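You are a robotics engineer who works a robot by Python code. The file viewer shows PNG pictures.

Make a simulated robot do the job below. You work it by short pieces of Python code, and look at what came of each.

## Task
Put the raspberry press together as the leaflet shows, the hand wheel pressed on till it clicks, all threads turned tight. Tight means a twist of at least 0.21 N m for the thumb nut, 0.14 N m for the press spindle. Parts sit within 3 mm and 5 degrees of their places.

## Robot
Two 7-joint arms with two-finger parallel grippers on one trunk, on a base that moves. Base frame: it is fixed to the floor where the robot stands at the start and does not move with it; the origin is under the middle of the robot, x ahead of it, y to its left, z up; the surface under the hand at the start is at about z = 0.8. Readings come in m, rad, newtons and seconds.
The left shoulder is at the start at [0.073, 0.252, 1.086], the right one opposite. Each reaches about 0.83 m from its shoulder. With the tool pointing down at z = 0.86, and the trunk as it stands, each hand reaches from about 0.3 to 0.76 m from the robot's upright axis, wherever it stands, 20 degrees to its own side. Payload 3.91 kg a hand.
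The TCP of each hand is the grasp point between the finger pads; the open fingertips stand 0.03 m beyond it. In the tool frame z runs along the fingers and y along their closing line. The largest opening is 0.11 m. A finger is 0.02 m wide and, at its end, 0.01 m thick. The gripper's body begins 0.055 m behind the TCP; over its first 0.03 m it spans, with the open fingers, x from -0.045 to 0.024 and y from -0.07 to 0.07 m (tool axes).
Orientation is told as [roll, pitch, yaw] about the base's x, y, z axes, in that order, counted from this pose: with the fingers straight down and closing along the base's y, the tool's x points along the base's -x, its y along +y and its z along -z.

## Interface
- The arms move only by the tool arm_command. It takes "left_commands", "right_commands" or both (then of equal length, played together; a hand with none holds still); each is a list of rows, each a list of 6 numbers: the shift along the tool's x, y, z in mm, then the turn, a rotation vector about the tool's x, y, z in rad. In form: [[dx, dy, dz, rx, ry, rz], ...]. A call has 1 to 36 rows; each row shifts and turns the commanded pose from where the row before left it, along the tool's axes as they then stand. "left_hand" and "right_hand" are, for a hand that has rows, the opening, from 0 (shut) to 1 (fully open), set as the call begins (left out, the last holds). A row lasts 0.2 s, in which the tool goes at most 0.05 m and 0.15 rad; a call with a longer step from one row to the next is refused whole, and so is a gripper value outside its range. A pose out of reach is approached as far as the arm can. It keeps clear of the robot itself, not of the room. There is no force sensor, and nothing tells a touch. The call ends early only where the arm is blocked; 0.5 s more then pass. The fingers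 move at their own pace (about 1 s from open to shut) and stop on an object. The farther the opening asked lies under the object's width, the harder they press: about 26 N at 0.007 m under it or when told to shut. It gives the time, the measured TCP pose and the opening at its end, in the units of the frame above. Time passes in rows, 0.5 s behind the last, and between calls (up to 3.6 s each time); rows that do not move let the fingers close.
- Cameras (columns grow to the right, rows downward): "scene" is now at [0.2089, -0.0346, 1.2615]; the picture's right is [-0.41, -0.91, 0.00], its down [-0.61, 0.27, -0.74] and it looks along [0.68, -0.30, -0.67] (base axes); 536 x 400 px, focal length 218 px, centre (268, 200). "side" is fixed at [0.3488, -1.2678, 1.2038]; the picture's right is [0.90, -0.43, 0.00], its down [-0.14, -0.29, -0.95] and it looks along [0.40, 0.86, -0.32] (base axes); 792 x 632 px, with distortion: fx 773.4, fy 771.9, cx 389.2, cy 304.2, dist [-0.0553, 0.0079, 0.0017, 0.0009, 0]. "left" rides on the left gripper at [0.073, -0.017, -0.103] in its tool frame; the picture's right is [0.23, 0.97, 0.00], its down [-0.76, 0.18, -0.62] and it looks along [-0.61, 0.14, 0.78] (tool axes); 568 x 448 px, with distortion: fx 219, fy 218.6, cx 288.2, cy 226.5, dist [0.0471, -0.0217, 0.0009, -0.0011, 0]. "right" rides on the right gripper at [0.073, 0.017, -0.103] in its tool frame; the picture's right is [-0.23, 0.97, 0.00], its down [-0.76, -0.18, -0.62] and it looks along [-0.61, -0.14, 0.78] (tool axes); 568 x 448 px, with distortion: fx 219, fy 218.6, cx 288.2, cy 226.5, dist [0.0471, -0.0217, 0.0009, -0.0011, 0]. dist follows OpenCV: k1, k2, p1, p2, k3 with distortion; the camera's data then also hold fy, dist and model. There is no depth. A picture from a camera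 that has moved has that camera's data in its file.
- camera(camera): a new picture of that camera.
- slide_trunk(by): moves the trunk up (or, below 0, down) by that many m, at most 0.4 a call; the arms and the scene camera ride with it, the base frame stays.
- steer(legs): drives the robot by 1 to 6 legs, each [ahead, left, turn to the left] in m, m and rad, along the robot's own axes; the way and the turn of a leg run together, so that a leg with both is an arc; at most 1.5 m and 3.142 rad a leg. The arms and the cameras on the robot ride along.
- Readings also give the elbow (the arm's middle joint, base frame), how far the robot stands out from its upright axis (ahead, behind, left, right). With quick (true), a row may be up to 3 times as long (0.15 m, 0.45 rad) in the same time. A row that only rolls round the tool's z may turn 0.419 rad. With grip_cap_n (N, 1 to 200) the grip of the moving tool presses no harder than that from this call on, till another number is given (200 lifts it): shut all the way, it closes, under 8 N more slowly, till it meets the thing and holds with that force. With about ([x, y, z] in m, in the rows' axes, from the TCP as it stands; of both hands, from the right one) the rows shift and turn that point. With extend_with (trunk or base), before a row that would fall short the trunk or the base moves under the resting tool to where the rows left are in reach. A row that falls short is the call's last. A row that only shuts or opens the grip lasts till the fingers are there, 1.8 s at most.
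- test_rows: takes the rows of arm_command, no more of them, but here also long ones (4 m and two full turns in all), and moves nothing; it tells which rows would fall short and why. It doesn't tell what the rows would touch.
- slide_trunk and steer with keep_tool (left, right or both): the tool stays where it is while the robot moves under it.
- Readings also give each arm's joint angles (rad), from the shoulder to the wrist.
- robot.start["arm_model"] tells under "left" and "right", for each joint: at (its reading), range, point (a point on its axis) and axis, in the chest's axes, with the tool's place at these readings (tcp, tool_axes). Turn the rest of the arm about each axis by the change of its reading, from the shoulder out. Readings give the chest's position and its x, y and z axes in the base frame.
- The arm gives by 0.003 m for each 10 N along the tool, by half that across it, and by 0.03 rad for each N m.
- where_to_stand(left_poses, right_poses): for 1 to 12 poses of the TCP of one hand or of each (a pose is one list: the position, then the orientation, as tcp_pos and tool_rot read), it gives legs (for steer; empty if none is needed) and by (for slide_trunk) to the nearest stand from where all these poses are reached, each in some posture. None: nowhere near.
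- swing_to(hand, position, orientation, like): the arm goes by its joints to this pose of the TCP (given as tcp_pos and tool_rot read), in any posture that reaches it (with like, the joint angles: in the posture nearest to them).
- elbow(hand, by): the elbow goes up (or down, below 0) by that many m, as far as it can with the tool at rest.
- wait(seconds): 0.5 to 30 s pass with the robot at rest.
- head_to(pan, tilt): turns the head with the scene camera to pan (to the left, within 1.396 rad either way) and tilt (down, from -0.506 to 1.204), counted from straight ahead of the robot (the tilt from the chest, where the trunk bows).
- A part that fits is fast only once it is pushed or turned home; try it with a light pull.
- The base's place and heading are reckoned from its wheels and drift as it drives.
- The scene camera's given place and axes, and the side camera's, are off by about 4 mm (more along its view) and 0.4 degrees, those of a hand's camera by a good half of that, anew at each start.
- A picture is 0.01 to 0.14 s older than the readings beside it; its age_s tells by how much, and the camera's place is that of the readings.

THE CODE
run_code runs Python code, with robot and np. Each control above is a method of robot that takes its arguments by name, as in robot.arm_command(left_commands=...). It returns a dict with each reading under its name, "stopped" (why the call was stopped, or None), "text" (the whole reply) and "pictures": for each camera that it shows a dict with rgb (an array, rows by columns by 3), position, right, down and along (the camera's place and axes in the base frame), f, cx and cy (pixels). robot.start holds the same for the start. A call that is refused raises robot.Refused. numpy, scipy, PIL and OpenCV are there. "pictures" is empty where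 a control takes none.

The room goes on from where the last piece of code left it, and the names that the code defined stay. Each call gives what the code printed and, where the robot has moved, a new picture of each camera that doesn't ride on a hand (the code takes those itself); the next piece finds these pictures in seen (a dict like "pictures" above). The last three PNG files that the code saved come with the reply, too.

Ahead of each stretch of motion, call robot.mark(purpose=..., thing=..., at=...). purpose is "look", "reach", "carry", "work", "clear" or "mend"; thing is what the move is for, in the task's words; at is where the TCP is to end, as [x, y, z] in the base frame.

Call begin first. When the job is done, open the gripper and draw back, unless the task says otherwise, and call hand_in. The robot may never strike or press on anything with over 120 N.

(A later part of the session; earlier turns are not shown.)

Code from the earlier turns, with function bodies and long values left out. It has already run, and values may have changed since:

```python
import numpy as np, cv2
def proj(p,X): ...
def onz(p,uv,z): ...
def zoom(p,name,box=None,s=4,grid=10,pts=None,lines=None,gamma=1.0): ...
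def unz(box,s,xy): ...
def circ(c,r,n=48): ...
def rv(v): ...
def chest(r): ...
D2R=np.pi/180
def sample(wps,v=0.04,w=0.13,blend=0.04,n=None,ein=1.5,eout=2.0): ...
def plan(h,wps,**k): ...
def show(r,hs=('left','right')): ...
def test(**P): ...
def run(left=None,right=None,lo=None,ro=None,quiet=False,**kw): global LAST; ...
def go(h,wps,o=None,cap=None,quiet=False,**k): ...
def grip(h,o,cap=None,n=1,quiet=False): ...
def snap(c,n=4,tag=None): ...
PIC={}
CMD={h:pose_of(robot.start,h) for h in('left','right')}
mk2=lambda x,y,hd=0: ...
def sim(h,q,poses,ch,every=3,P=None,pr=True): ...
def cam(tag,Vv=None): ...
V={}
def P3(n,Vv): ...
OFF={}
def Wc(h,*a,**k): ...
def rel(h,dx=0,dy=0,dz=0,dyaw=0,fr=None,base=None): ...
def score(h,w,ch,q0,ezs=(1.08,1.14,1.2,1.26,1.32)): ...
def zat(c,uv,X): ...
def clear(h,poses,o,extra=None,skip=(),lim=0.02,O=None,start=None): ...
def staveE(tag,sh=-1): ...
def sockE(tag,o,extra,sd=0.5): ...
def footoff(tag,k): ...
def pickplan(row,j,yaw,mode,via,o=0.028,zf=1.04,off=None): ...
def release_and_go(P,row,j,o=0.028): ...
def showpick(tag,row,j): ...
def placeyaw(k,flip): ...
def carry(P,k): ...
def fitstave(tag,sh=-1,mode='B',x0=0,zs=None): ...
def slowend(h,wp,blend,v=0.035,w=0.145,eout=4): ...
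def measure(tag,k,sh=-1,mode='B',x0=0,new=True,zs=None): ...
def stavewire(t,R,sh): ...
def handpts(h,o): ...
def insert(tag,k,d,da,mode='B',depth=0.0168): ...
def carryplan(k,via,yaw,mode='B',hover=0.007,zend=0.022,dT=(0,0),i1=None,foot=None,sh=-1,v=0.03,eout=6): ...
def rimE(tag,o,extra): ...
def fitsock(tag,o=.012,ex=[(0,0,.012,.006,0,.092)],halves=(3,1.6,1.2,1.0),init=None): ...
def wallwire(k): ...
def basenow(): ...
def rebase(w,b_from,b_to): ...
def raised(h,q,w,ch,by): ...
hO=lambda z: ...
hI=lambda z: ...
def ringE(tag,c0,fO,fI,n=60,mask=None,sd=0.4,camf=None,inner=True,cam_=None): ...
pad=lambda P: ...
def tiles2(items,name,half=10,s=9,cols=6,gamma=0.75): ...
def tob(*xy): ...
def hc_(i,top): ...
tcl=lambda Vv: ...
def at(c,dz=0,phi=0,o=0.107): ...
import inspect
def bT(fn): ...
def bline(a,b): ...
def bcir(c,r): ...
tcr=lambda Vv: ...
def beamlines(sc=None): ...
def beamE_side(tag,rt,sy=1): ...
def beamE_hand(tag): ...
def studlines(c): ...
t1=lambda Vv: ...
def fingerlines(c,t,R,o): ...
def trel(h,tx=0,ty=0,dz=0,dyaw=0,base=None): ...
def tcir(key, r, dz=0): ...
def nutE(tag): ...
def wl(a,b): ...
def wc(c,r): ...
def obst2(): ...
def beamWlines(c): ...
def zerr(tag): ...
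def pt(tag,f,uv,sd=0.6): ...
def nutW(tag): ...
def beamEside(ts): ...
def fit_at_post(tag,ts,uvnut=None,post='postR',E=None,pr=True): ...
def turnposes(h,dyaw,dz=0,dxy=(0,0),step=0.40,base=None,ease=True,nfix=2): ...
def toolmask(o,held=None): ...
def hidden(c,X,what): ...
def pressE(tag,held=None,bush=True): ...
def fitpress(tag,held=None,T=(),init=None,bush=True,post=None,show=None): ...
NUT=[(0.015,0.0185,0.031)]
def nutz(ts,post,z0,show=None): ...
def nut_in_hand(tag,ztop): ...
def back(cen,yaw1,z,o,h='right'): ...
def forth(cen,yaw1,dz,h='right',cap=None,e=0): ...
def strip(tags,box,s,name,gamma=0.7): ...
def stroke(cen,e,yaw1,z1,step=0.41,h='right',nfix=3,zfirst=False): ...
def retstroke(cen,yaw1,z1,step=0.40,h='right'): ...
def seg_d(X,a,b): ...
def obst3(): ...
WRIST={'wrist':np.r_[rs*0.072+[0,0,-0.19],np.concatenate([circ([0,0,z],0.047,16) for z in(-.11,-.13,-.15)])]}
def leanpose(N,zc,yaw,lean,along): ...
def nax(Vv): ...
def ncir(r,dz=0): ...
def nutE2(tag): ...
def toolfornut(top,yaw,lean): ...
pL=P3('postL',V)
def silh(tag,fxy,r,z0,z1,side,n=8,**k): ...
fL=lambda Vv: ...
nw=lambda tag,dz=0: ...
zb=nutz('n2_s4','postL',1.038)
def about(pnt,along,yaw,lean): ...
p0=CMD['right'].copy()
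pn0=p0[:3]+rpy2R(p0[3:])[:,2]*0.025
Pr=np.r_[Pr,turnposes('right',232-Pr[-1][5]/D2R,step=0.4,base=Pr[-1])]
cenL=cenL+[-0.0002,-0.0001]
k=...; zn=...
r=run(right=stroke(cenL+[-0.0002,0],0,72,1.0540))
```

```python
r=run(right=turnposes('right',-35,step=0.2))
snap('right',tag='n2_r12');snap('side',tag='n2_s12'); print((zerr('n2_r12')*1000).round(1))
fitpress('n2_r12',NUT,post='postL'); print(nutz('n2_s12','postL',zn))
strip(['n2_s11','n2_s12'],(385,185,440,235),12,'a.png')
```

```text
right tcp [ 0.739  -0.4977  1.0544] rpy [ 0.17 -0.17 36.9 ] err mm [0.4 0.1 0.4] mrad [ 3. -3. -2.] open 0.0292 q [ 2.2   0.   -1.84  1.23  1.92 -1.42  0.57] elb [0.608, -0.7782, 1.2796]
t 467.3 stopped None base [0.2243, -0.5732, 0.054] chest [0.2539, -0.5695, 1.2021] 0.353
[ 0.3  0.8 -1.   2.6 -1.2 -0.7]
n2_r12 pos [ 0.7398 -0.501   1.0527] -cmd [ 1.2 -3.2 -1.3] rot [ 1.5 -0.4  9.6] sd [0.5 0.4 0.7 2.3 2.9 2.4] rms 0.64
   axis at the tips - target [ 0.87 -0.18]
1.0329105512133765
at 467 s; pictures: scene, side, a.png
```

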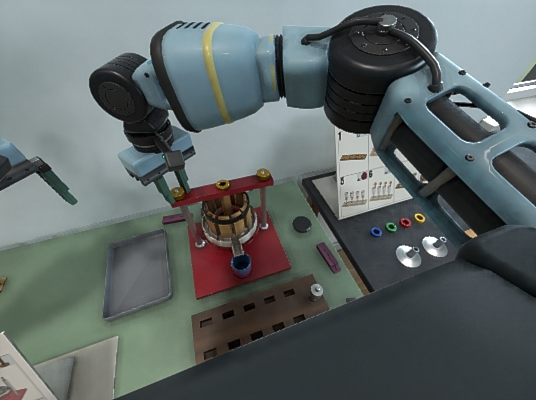

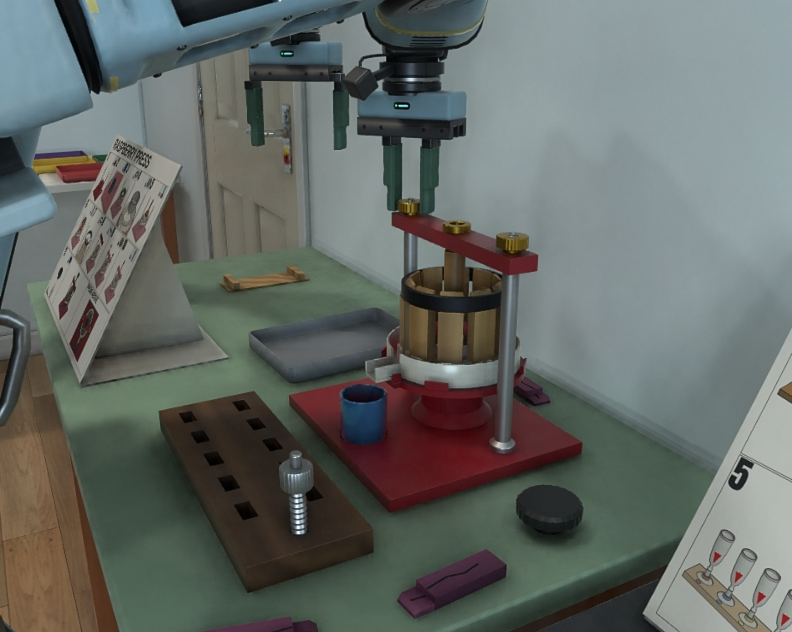

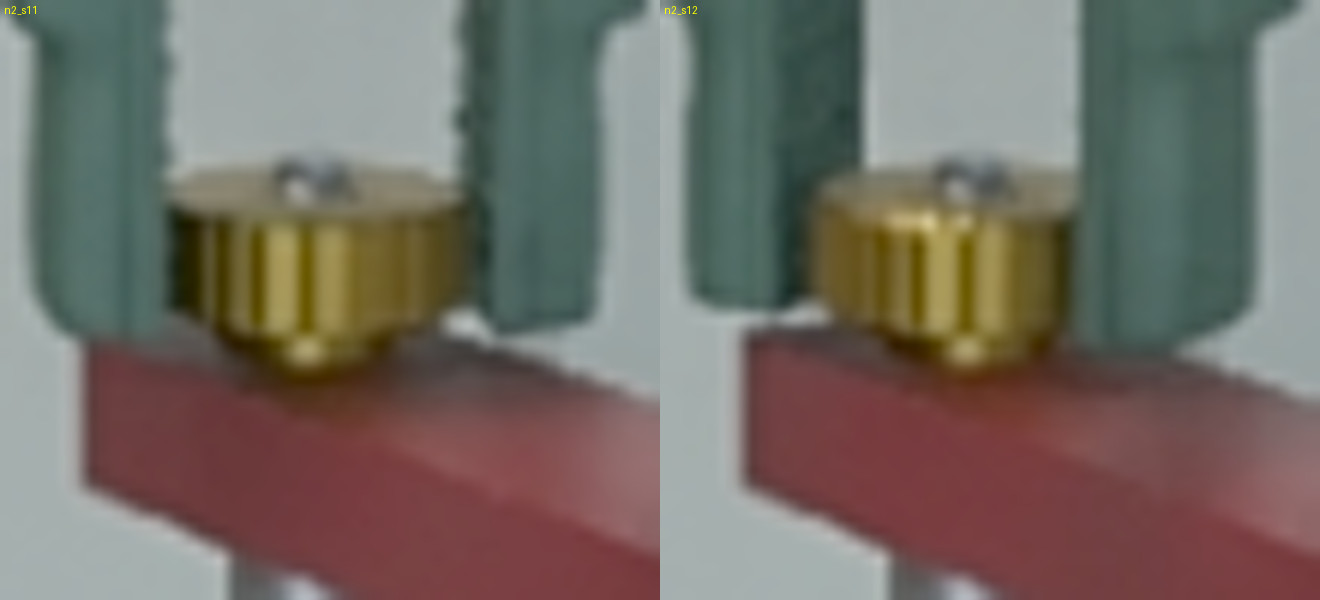

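```python
r=run(right=turnposes('right',-30,step=0.2))
snap('right',tag='n2_r13');snap('side',tag='n2_s13'); print((zerr('n2_r13')*1000).round(1))
fitpress('n2_r13',NUT,post='postL'); print(nutz('n2_s13','postL',zn))
strip(['n2_s11','n2_s12','n2_s13'],(390,188,435,230),10,'a.png'); strip(['n2_r11','n2_r12','n2_r13'],(262,168,316,224),9,'b.png')
```

```text
right tcp [ 0.7393 -0.4959  1.0541] rpy [ 0.11 -0.17  7.28] err mm [0.7 1.9 0.1] mrad [ 2. -3.  5.] open 0.0292 q [ 2.24 -0.   -1.88  1.23  1.97 -1.39  1.08] elb [0.6046, -0.7713, 1.2857]
t 468.4 stopped None base [0.2243, -0.5732, 0.054] chest [0.2537, -0.5697, 1.199] 0.359
[ 1.   1.3 -1.3  1.2 -3.6  4.7]
n2_r13 pos [ 0.7396 -0.5006  1.0525] -cmd [ 1.  -2.8 -1.5] rot [ 0.9 -3.3 12.4] sd [0.4 0.5 0.6 1.8 2.9 2.3] rms 0.53
   axis at the tips - target [0.75 0.22]
1.0333372862330739
at 468 s; pictures: scene, side, a.png, b.png
```

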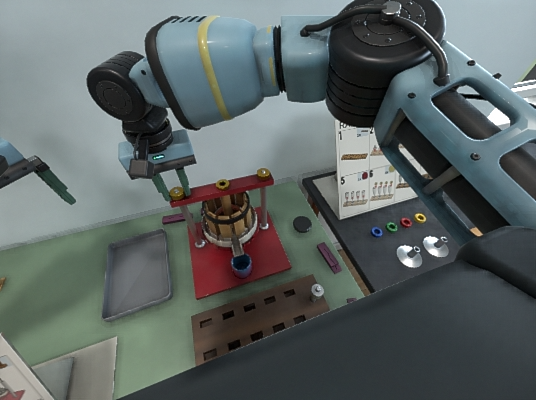

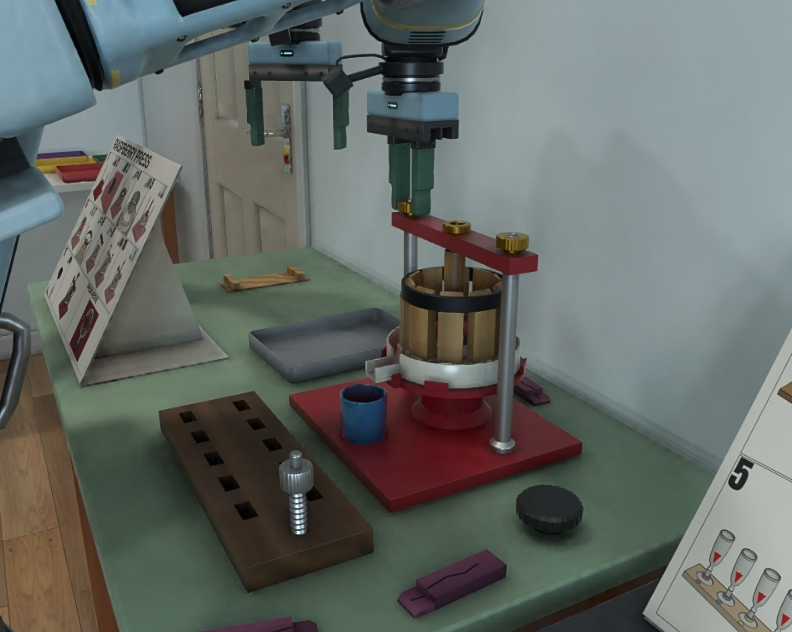

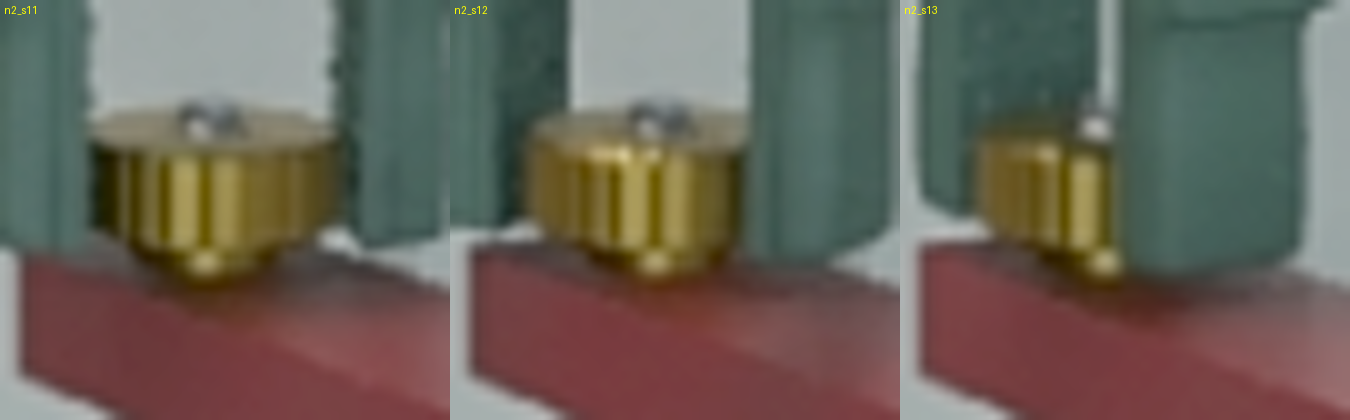

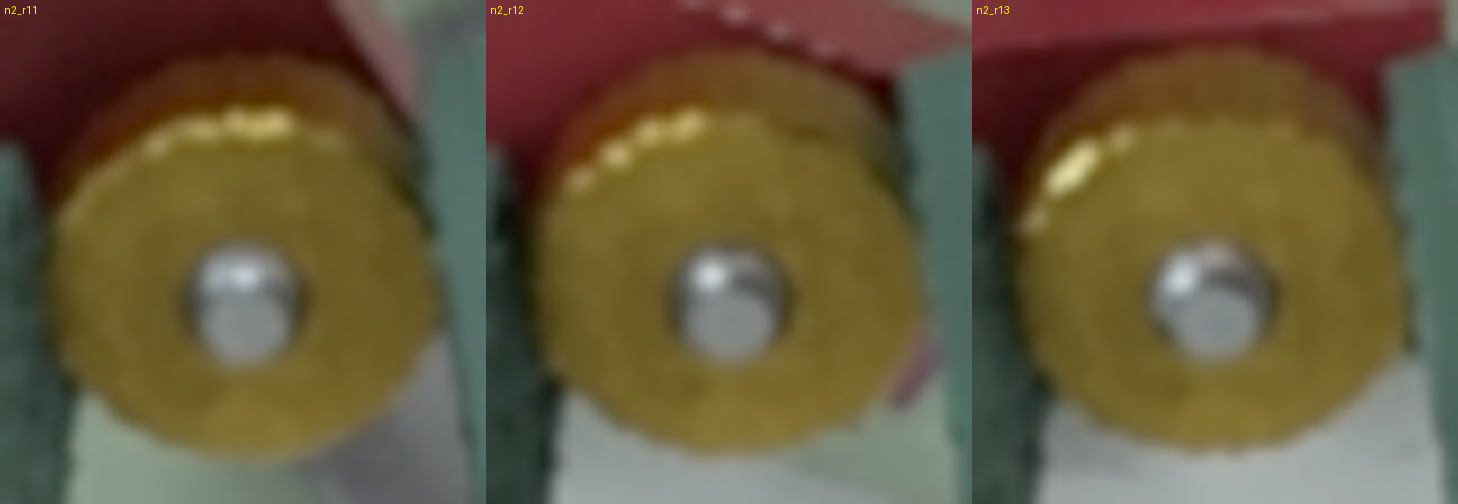

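```python
def relrot(ta,tb):
    # small rotation of the hand camera between two pictures, from far features
    a,b=PIC[ta],PIC[tb]; g=lambda p:cv2.cvtColor(p['rgb'],cv2.COLOR_RGB2GRAY); M=np.zeros((448,568),np.uint8); M[5:160,20:550]=1
    P0=cv2.goodFeaturesToTrack(g(a),150,0.02,8,mask=M); P1,st,_=cv2.calcOpticalFlowPyrLK(g(a),g(b),P0,None,winSize=(15,15))
    P0,P1=P0[st[:,0]==1,0].astype(float),P1[st[:,0]==1,0].astype(float); V.setdefault('n_'+ta,np.zeros(6)); c=cam(ta)
    X=np.array([onz(c,u,0.81) for u in P0]); t,R=c['tool']
    from scipy.optimize import least_squares
    f=lambda x:(proj(c,t+(X-t-np.r_[x[:2],0])@rv(x[2:]))-P1).ravel()
    s=least_squares(lambda x:np.r_[f(x),x[:2]/0.002],np.zeros(5),loss='soft_l1',f_scale=0.2); print('shift mm, turn mrad',(s.x*1000).round(1),len(X)); return s.x
relrot('n1_r18','n1_r19')
robot.mark(purpose='clear',thing='thumb nut',at=[float(x) for x in rel('right',0,0,0.03)[:3]])
grip('right',0.046,quiet=True)
snap('right',tag='n2_r14');snap('side',tag='n2_s14'); print((zerr('n2_r14')*1000).round(1)); fitpress('n2_r14',NUT,post='postL')
relrot('n2_r13','n2_r14')
```

```text
shift mm, turn mrad [ -2.   -2.1   5.9  -6.4 -21.5] 96
[ 0.4  1.3 -0.8  1.5  1.9  0.9]
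n2_r14 pos [ 0.7391 -0.5005  1.0528] -cmd [ 0.5 -2.7 -1.2] rot [3.7 2.5 4. ] sd [0.3 0.2 0.4 1.5 1.8 2. ] rms 0.47
   axis at the tips - target [0.04 0.42]
shift mm, turn mrad [  0.4   0.5   0.9   6.7 -12.6] 48
at 469 s; pictures: scene, side
```

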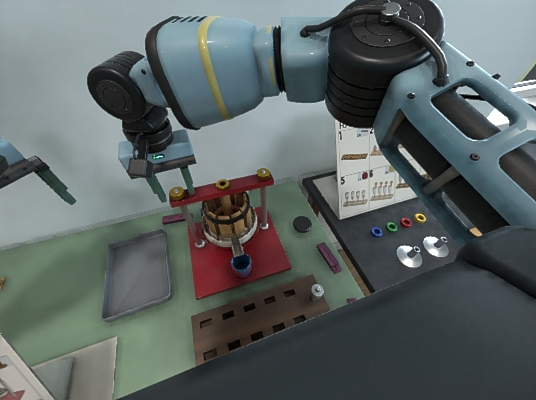

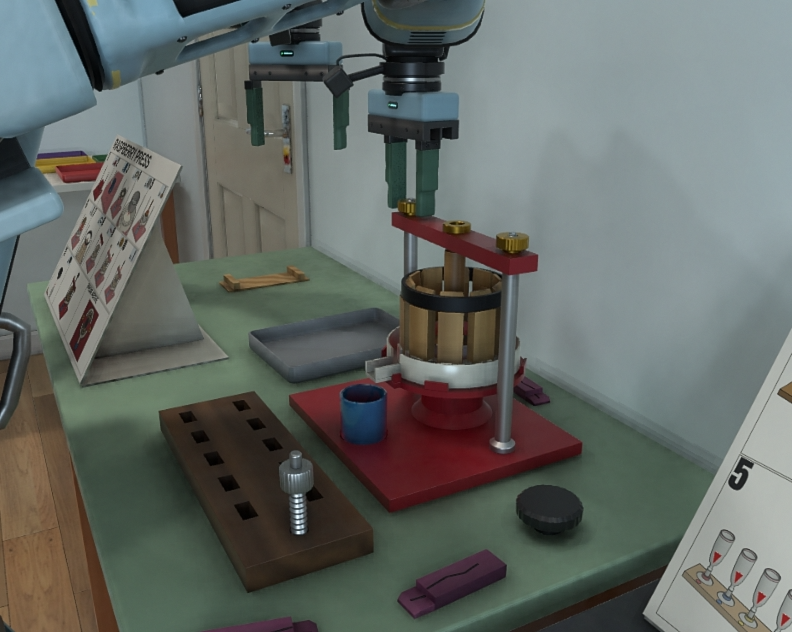

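```python
cs=cam('bk_side'); pg=P3('peg',V); print(pg)
for n,xy in(('peg top',(217,112)),('head top',(217,190)),('head bottom',(222,303)),('rack hole',(236,570))): print(n,zat(cs,unz((260,435),6,xy),pg[:2]))
L=[proj(cs,circ(np.r_[pg[:2],z],r)) for z,r in((0.8933,0.005),(0.8815,0.0135),(0.8635,0.0135),(0.8206,0.007))]
zoom(PIC['bk_side'],'a.png',(265,440,330,545),9,10,gamma=0.7,lines=L)
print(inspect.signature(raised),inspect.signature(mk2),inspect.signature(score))
OFF['right']=np.array([0.0,-0.0045,-0.0005,0,0,0.0056])
for yaw in(60,120):
    Pp=np.array([rel('right',0,0,0.05),Wc('right',0.56,-0.70,1.02,yaw),Wc('right',pg[0],pg[1],0.94,yaw),Wc('right',pg[0],pg[1],0.893,yaw)])
    test(right=Pp)
```

```text
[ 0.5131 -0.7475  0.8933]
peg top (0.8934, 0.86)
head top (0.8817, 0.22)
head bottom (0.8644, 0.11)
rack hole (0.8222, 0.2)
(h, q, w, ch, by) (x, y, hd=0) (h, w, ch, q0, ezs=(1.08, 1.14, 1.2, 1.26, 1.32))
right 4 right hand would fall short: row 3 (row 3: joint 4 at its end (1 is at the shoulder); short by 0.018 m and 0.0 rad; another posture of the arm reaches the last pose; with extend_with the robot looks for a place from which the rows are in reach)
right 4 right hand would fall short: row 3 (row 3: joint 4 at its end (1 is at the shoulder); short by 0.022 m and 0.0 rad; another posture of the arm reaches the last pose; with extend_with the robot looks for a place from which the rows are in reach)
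at 469 s; pictures: scene, side, a.png
```

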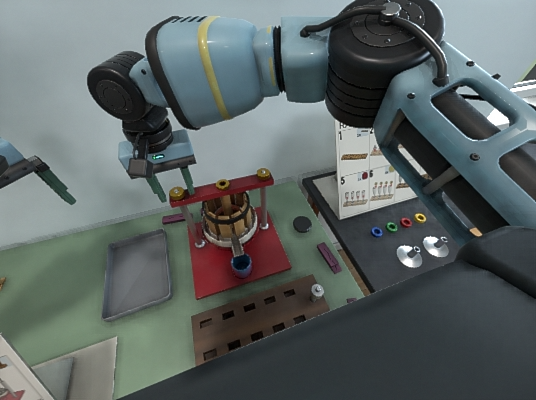

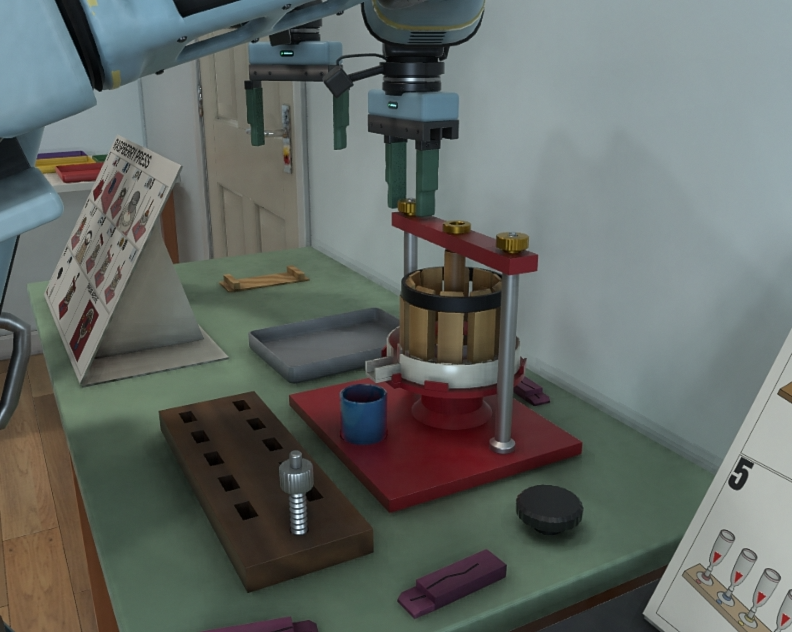

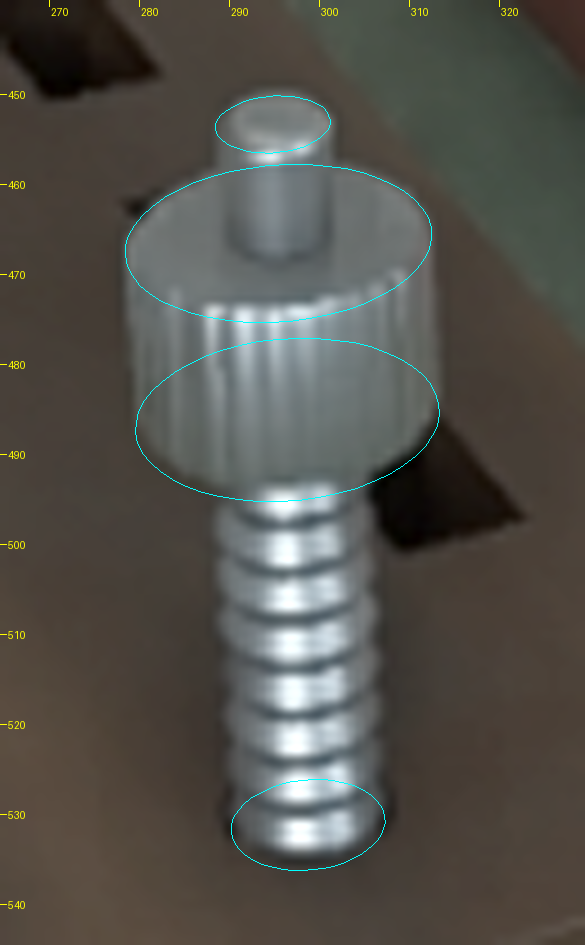

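```python
c0={h:CMD[h].copy() for h in CMD}
robot.mark(purpose='clear',thing='thumb nut',at=[float(x) for x in rel('right',0,0,0.055)[:3]])
r=robot.slide_trunk(by=0.055); LAST=r; print(r['text'])
for h in CMD: CMD[h][2]+=0.055
show(r)
snap('right',tag='sp_r0');snap('side',tag='sp_s0')
EXTRA=[(P3(n,V)[:2],0.017,1.0,1.037) for n in('postL','postR')]
fitpress('sp_r0',None,post='postL',show='a.png')
```

```text
clock: 470.2
left_tcp_pos: [0.6811, -0.2903, 1.1587]
left_tool_rot: [0.006, 0.005, 0.786]
left_opening: 0.1076
left_joint angles: [1.693, 0.78, -1.225, 1.691, -1.555, 1.895, -1.501]
left_elbow: [0.4695, -0.0898, 1.253]
right_tcp_pos: [0.7407, -0.4965, 1.1052]
right_tool_rot: [-0.001, 0.007, 0.124]
right_opening: 0.0462
right_joint angles: [1.649, -0.073, -1.251, 1.007, 1.326, -1.801, 0.974]
right_elbow: [0.5779, -0.7523, 1.2339]
trunk travel left (down, up): [-0.506, 0.008]
robot x, y, heading: [0.2244, -0.5732, 0.054]
stands out: [0.57, 0.28, 0.543, 0.311]
chest position: [0.2173, -0.5715, 1.2562]
chest axes: [[0.9853, 0.0557, -0.1612], [-0.0565, 0.9984, -0.0001], [0.1609, 0.0092, 0.9869]]
head pan, tilt: [-0.351, 0.85]
left tcp [ 0.6811 -0.2903  1.1587] rpy [ 0.34  0.29 45.03] err mm [ 1.1 -0.3 -6.3] mrad [6. 5. 1.] open 0.1076 q [ 1.69  0.78 -1.23  1.69 -1.56  1.9  -1.5 ] elb [0.4695, -0.0898, 1.253]
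right tcp [ 0.7407 -0.4965  1.1052] rpy [-0.06  0.4   7.1 ] err mm [ 2.1  1.3 -3.8] mrad [-1.  7.  2.] open 0.0462 q [ 1.65 -0.07 -1.25  1.01  1.33 -1.8   0.97] elb [0.5779, -0.7523, 1.2339]
t 470.2 stopped None base [0.2244, -0.5732, 0.054] chest [0.2173, -0.5715, 1.2562] 0.162
sp_r0 pos [ 0.7386 -0.5004  1.1036] -cmd [ 0.  -2.6 -5.4] rot [ 1.6 10.3  6. ] sd [0.4 0.3 0.6 1.7 1.9 2.2] rms 0.43
   axis at the tips - target [-0.61  0.48]
at 470 s; pictures: scene, side, a.png
```

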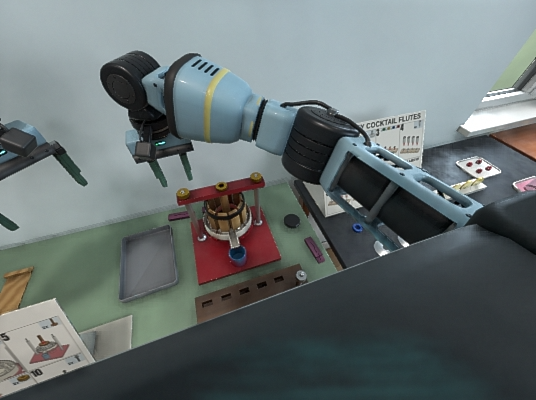

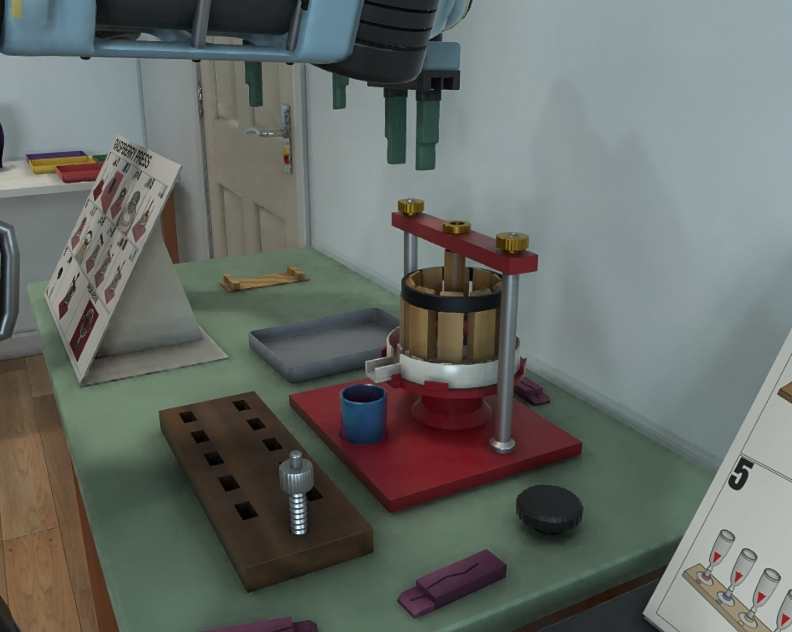

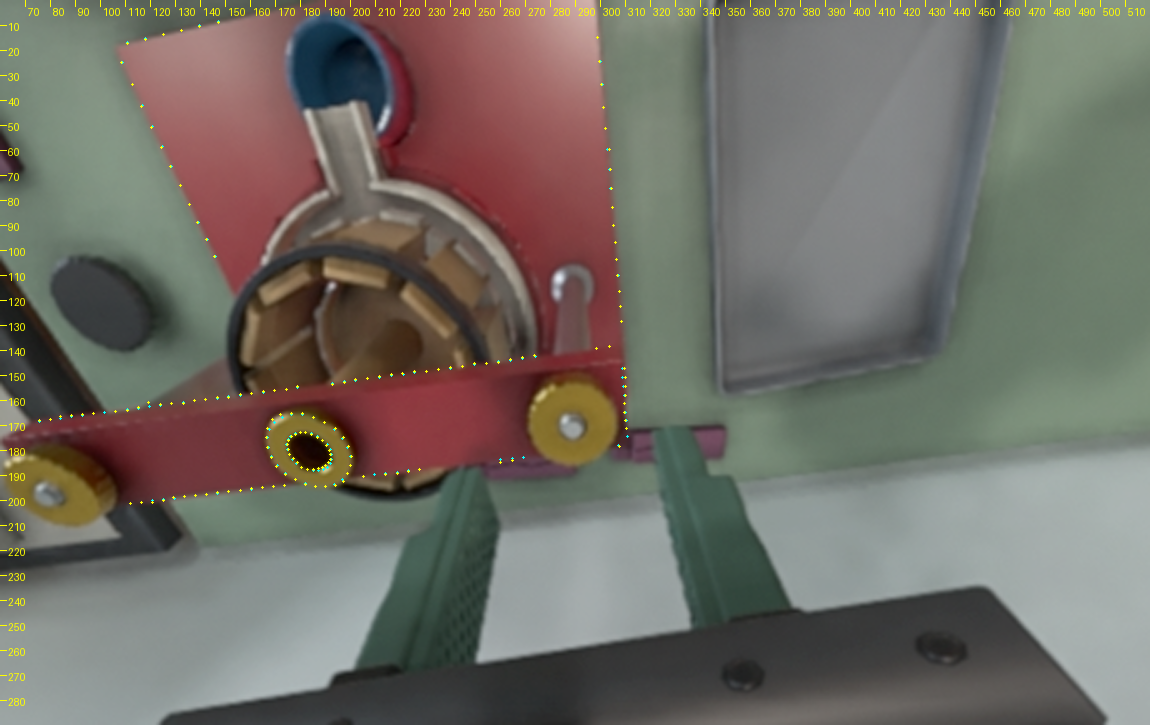

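```python
CMD['right'][2]-=0.004; CMD['right'][4]=0.005; CMD['left'][2]-=0.005
OFF['right']=np.array([0.0,-0.004,-0.001,0,0,0.0056])
hs=Wc('right',pg[0],pg[1],0.932,118)
w1=Wc('right',0.60,-0.66,1.07,70); w2=Wc('right',pg[0]+0.004,pg[1],0.975,108)
P=plan('right',[w1,w2,hs],v=0.04,w=0.14,blend=[0.07,0.03]); print(len(P))
Pg=sample([hs,Wc('right',pg[0],pg[1],0.893,118)]); Pc=sample([Pg[-1],Wc('right',pg[0],pg[1],0.945,122),Wc('right',0.62,-0.68,1.12,175),Wc('right',0.744,-0.596,1.145,225),Wc('right',0.744,-0.596,1.125,228)],w=0.14,blend=[0.02,0.07,0.015])
q=sim('right',LAST['right_joint angles'],np.r_[P,Pg,Pc],chest(LAST),every=3)
O=obst3(); O['nutL']=lambda X:np.hypot(np.maximum(0,np.linalg.norm(X[:,:2]-pL[:2],axis=1)-0.0148),np.maximum(0,X[:,2]-1.033))
clear('right',P,0.046,extra=WRIST,O=O,lim=0.04)
test(right=np.r_[P,Pg,Pc])
```

```text
16
  2 [ 0.7   -0.542  1.096] 24 q [ 1.63  0.14 -1.32  1.39  1.42 -1.79  0.85] elb [ 0.584 -0.821  1.225] err 0.0 clear 0.369
  5 [ 0.648 -0.601  1.083] 48 q [ 1.62  0.37 -1.37  1.76  1.49 -1.75  0.59] elb [ 0.576 -0.896  1.222] err 0.0 clear 0.382
  8 [ 0.597 -0.658  1.06 ] 71 q [ 1.57  0.57 -1.4   2.06  1.49 -1.7   0.28] elb [ 0.552 -0.961  1.211] err 0.0 clear 0.404
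  11 [ 0.546 -0.713  1.009] 94 q [ 1.48  0.78 -1.48  2.29  1.37 -1.62 -0.09] elb [ 0.513 -1.02   1.19 ] err 0.0 clear 0.429
  14 [ 0.514 -0.744  0.941] 116 q [ 1.35  0.89 -1.62  2.36  1.15 -1.5  -0.47] elb [ 0.481 -1.049  1.165] err 0.0 clear 0.442
  17 [ 0.513 -0.744  0.902] 118 q [ 1.29  0.87 -1.68  2.3   1.05 -1.44 -0.52] elb [ 0.477 -1.045  1.148] err 0.0 clear 0.438
  20 [ 0.515 -0.743  0.941] 122 q [ 1.37  0.88 -1.64  2.36  1.16 -1.49 -0.57] elb [ 0.482 -1.047  1.167] err 0.0 clear 0.441
  23 [ 0.559 -0.715  1.021] 144 q [ 1.57  0.78 -1.53  2.26  1.43 -1.58 -0.99] elb [ 0.517 -1.02   1.211] err 0.0 clear 0.435
  26 [ 0.606 -0.685  1.092] 167 q [ 1.71  0.66 -1.45  2.06  1.6  -1.67 -1.46] elb [ 0.543 -0.985  1.249] err 0.0 clear 0.444
  29 [ 0.658 -0.65   1.127] 190 q [ 1.77  0.51 -1.43  1.79  1.64 -1.72 -1.96] elb [ 0.564 -0.94   1.269] err 0.0 clear 0.448
  32 [ 0.715 -0.612  1.14 ] 213 q [ 1.81  0.33 -1.44  1.47  1.63 -1.73 -2.51] elb [ 0.578 -0.884  1.281] err 0.0 clear 0.448
  35 [ 0.744 -0.592  1.126] 228 q [ 1.79  0.24 -1.47  1.29  1.6  -1.7  -2.86] elb [ 0.583 -0.852  1.276] err 0.0 clear 0.441
  min clear 0.368 max err 0.0
  clearances mm(row): tips-spindle 20(15), tips-postL 35(1), tips-nutL 36(1), fing-spindle 39(15)
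right 36 every row is in reach
at 470 s; pictures: scene, side
```

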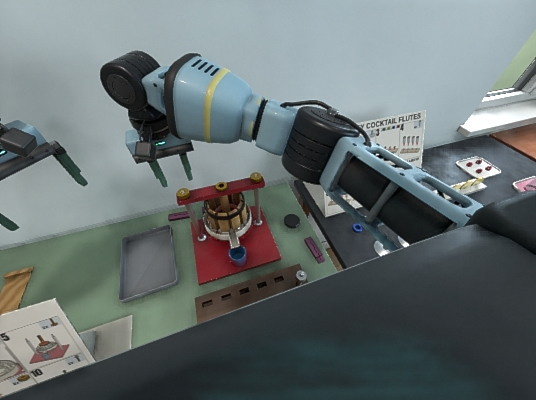

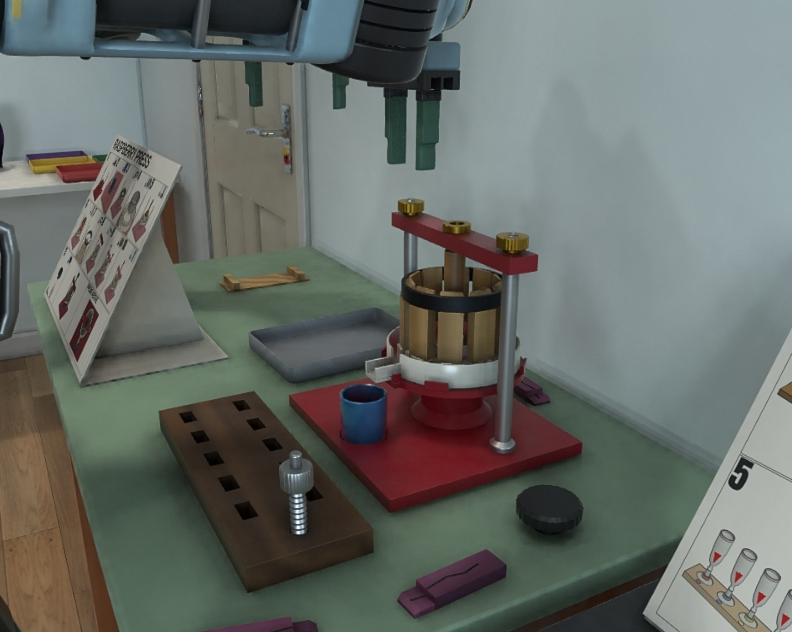

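```python
robot.mark(purpose='reach',thing='press spindle',at=[float(x) for x in hs[:3]])
r=run(right=P)
snap('right',tag='sp_r1');snap('side',tag='sp_s1'); V['n_sp_r1']=np.zeros(6); print((zerr('sp_r1')*1000).round(1))
c=cam('sp_r1')
L=[proj(c,circ(np.r_[pg[:2],z],r_)) for z,r_ in((0.8933,0.005),(0.8817,0.0135),(0.8642,0.0135),(0.8206,0.008))]
zoom(PIC['sp_r1'],'a.png',(235,120,345,240),8,10,gamma=0.7,lines=L)
zoom(PIC['sp_s1'],'b.png',(235,380,365,550),6,10,gamma=0.7,lines=fingerlines(cam('sp_s1'),*c['tool'],0.046))
```

```text
right tcp [ 0.5137 -0.7433  0.9336] rpy [ -0.11   0.11 117.74] err mm [0.6 0.2 0.6] mrad [-2.  2.  1.] open 0.0462 q [ 1.3   0.88 -1.6   2.35  1.12 -1.51 -0.52] elb [0.4777, -1.0469, 1.155]
t 473.9 stopped None base [0.2243, -0.5732, 0.054] chest [0.2152, -0.572, 1.2567] 0.157
[ 0.2  0.4 -0.2 -1.8  1.8  2.5]
at 474 s; pictures: scene, side, a.png, b.png
```

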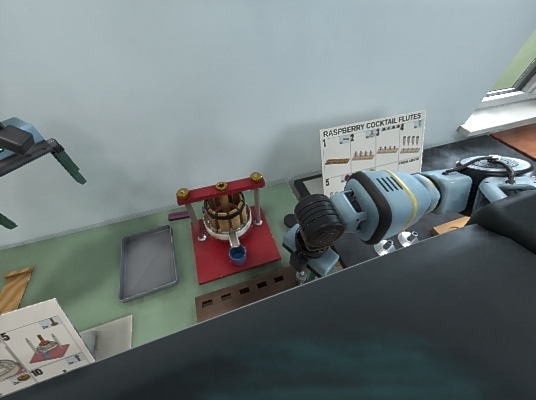

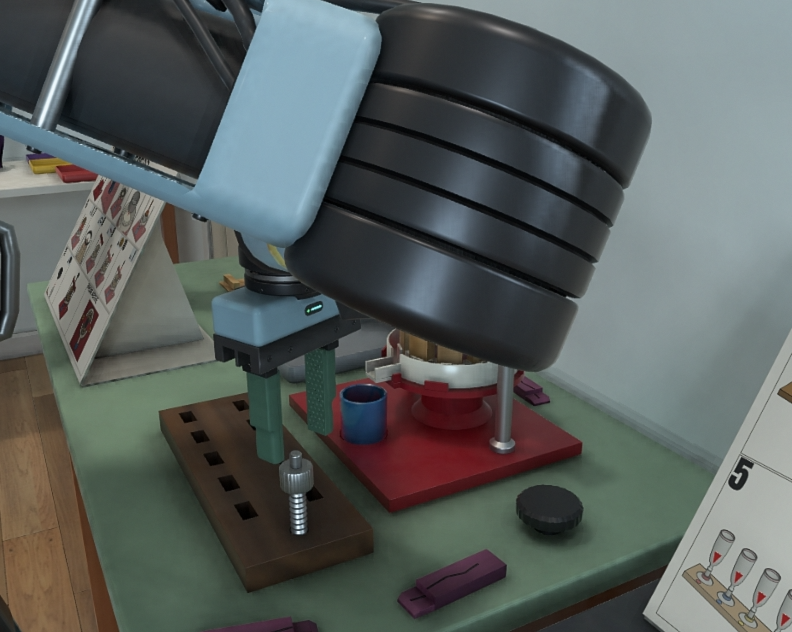

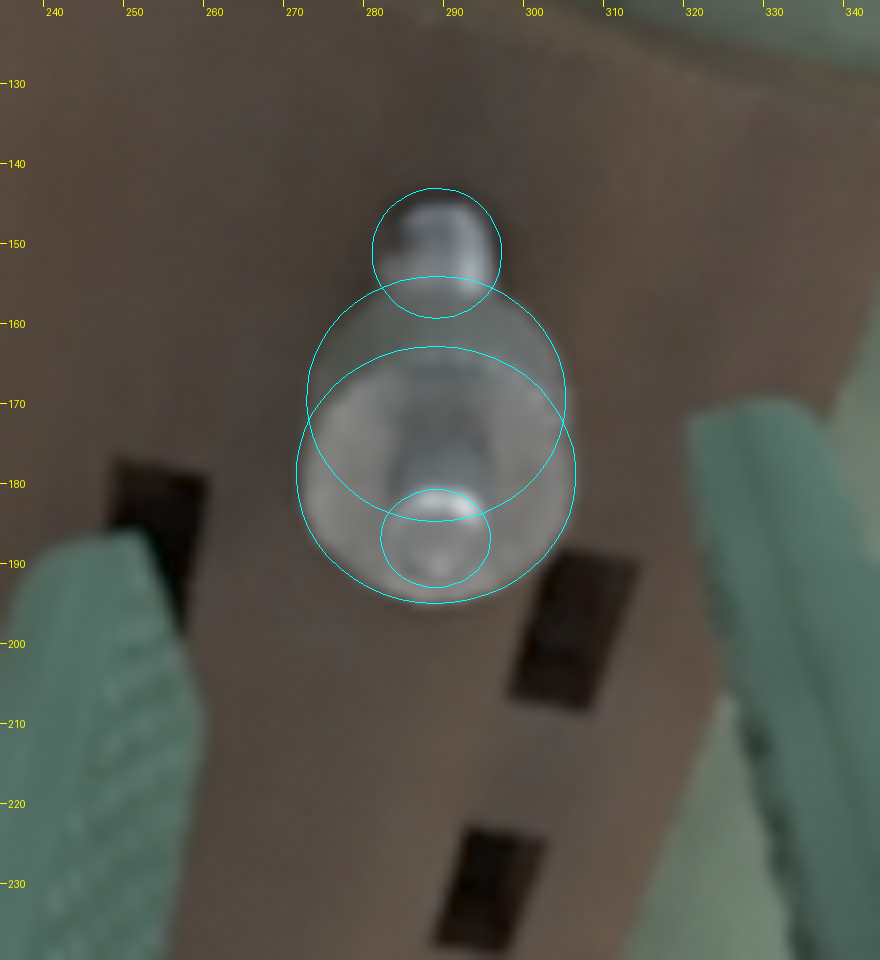

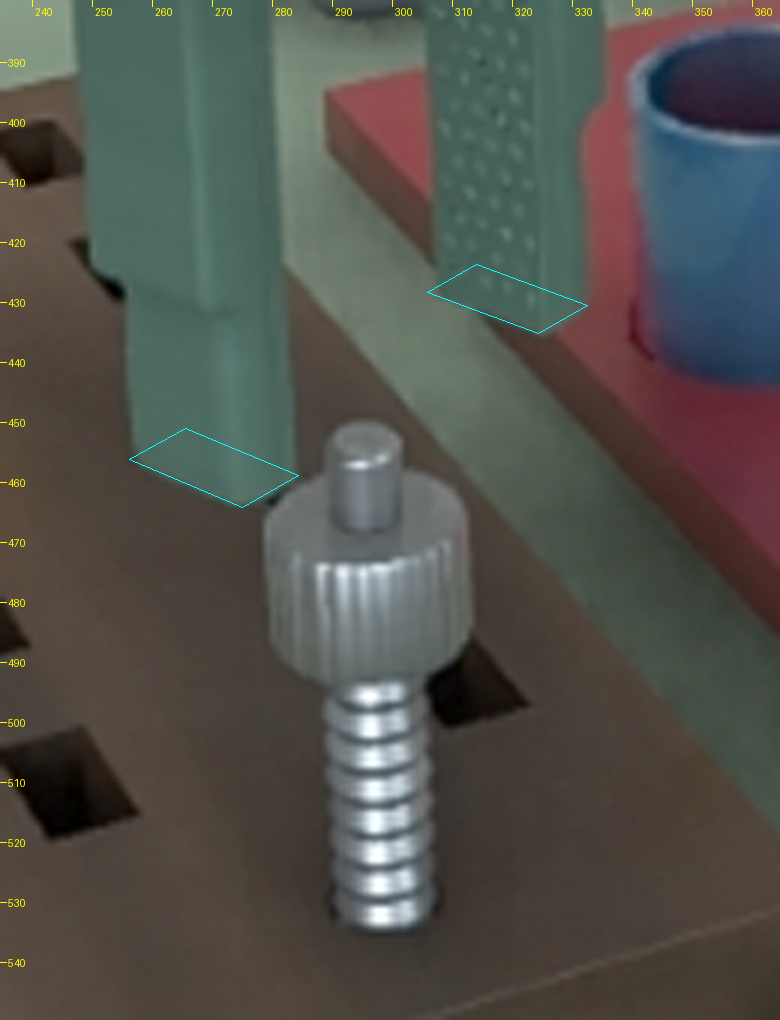

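```python
t,R=c['tool']; e=R.T@(np.r_[pg[:2],0.873]-t); print((e*1000).round(1))
g=trel('right',e[0]-0.0001,e[1]+0.0001,0.893-t[2])
robot.mark(purpose='reach',thing='press spindle',at=[float(x) for x in g[:3]])
r=go('right',[g],o=0.04,v=0.018); assert not r['stopped']
grip('right',0.0)
snap('right',tag='sp_r2');snap('side',tag='sp_s2'); V['n_sp_r2']=np.zeros(6); print((zerr('sp_r2')*1000).round(1))
c=cam('sp_r2')
L=[proj(c,circ(np.r_[pg[:2],z],r_)) for z,r_ in((0.8933,0.005),(0.8817,0.0135),(0.8642,0.0135),(0.8206,0.008))]
zoom(PIC['sp_r2'],'a.png',(235,140,345,260),8,10,gamma=0.7,lines=L)
zoom(PIC['sp_s2'],'b.png',(235,400,365,550),6,10,gamma=0.7,lines=fingerlines(cam('sp_s2'),*c['tool'],0.027))
```

```text
[-1.   0.3 59.8]
right tcp [ 0.5156 -0.7418  0.8966] rpy [ -0.11   0.11 117.74] err mm [3.3 0.9 3.4] mrad [-2.  2.  1.] open 0.0403 q [ 1.23  0.86 -1.64  2.28  1.03 -1.45 -0.54] elb [0.4703, -1.0445, 1.1383]
t 475.1 stopped None base [0.2243, -0.5732, 0.054] chest [0.2153, -0.572, 1.2567] 0.157
right tcp [ 0.5156 -0.7419  0.8964] rpy [ -0.11   0.11 117.74] err mm [3.3 0.8 3.2] mrad [-2.  2.  1.] open 0.0261 q [ 1.23  0.86 -1.64  2.28  1.03 -1.45 -0.54] elb [0.4703, -1.0445, 1.1383]
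t 475.9 stopped None base [0.2243, -0.5732, 0.054] chest [0.2153, -0.572, 1.2567] 0.157
[ 2.2  0.8  1.9 -2.2  2.9  1.7]
at 476 s; pictures: scene, side, a.png, b.png
```

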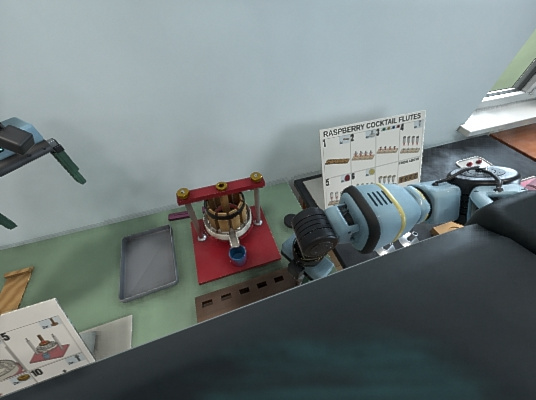

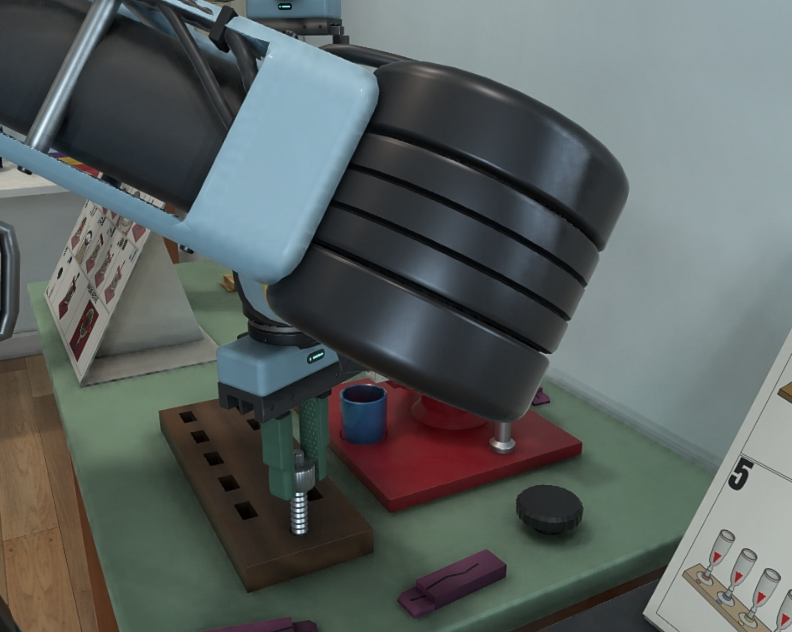

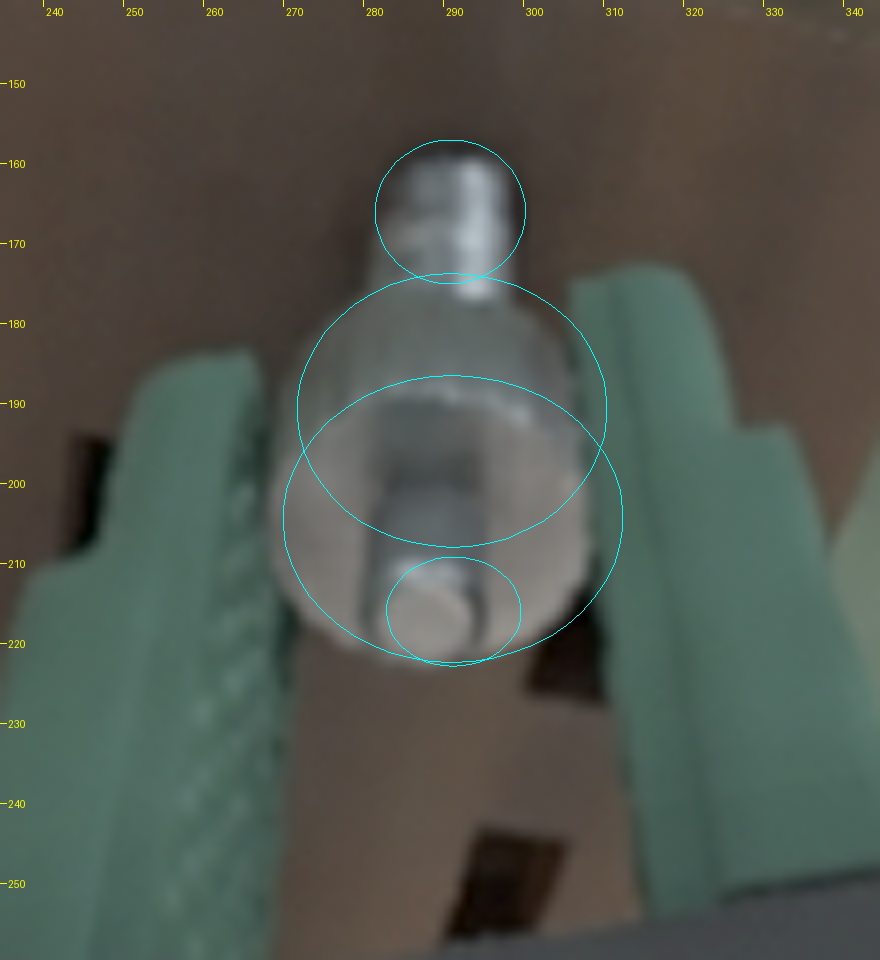

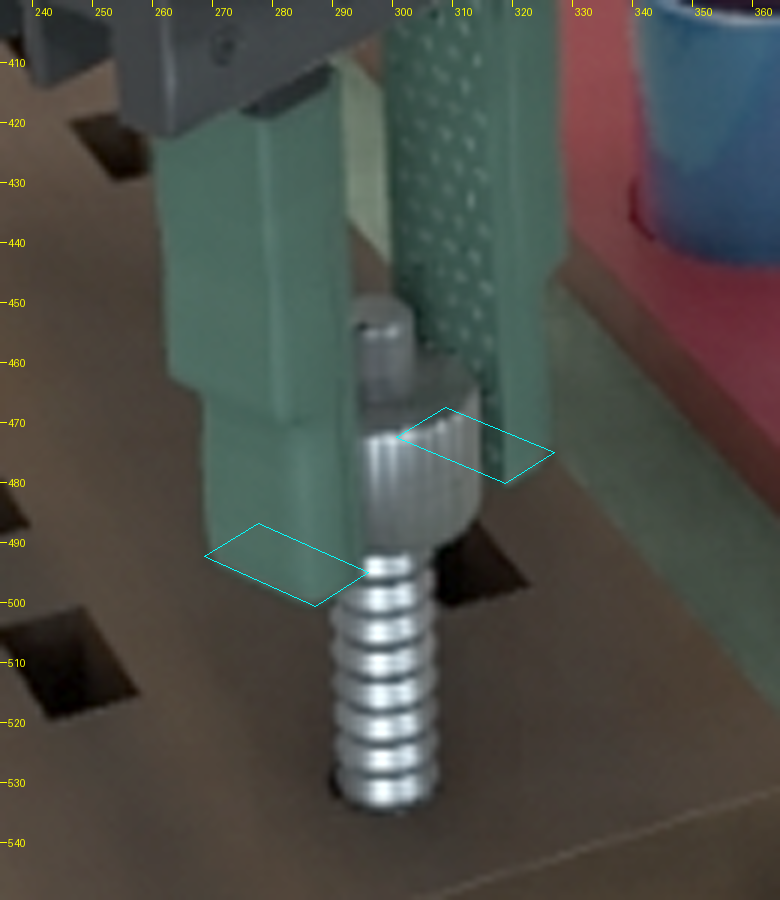

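```python
bush=np.r_[V['beamW'][:2],V['beamW'][3]+0.008]; print(bush)
OFF['right']=np.array([0.0006,-0.003,-0.0005,0,0,0.0056])
hb=Wc('right',bush[0],bush[1],1.127,226)
w0=rel('right',-0.0015,-0.0005,0.006); w1=rel('right',-0.0015,-0.0005,0.06,3); w2=Wc('right',0.62,-0.68,1.125,175); w3=hb.copy(); w3[2]+=0.025; w3[5]-=3*D2R
P=plan('right',[w0,w1,w2,w3,hb],v=0.04,w=0.14,blend=[0.002,0.022,0.07,0.018],ein=2.5); print(len(P)); print((P[:5,:3]-CMD['right'][:3]).round(4))
ex=dict(WRIST); ex['spin']=np.concatenate([circ([0,0,z],0.007,12) for z in np.linspace(0.03,0.096,8)])
O.pop('spindle',None); O['bush']=lambda X:np.hypot(np.maximum(0,np.linalg.norm(X[:,:2]-bush[:2],axis=1)-0.0145),np.maximum(0,X[:,2]-1.026))
clear('right',P[2:],0.026,extra=ex,O=O,lim=0.04,start=P[2])
robot.mark(purpose='carry',thing='press spindle',at=[float(x) for x in hb[:3]])
r=run(right=P)
snap('right',tag='sp_r3');snap('side',tag='sp_s3'); print((zerr('sp_r3')*1000).round(1))
SP=[(0.0137,0.012,0.031),(0.0075,0.03,0.097),(0.0055,0.0,0.013)]
fitpress('sp_r3',SP,post=bush,bush=False,show='c.png')
zoom(PIC['sp_r3'],'a.png',(235,120,345,240),8,10,gamma=0.7)
zoom(PIC['sp_s3'],'b.png',(410,110,500,245),8,10,gamma=0.7)
```

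```text
[ 0.744  -0.5959  1.0259]
17
[[-0.0015 -0.0005  0.0077]
 [-0.0015 -0.0005  0.0314]
 [ 0.0045  0.0031  0.0679]
 [ 0.0202  0.0127  0.0944]
 [ 0.0361  0.0225  0.1197]]
  clearances mm(row): spin-bush 5(14), spin-beam 14(14), spin-stem 32(14)
right tcp [ 0.7446 -0.5912  1.1308] rpy [   0.4     0.29 -134.47] err mm [1.2 1.7 3.3] mrad [ 7.  5. -3.] open 0.0257 q [ 1.76  0.23 -1.4   1.29  1.54 -1.74 -2.82] elb [0.5835, -0.8528, 1.2672]
t 479.7 stopped None base [0.2243, -0.5732, 0.054] chest [0.2156, -0.5721, 1.2565] 0.158
[ 1.   1.5  1.8  6.6  5.5 -2.1]
sp_r3 pos [ 0.7445 -0.5954  1.1295] -cmd [ 1.1 -2.5  2. ] rot [7.1 3.8 3.9] sd [0.4 0.5 0.8 2.1 1.7 2.1] rms 0.44
   axis at the tips - target [0.75 0.45]
at 480 s; pictures: scene, side, c.png, a.png, b.png
```

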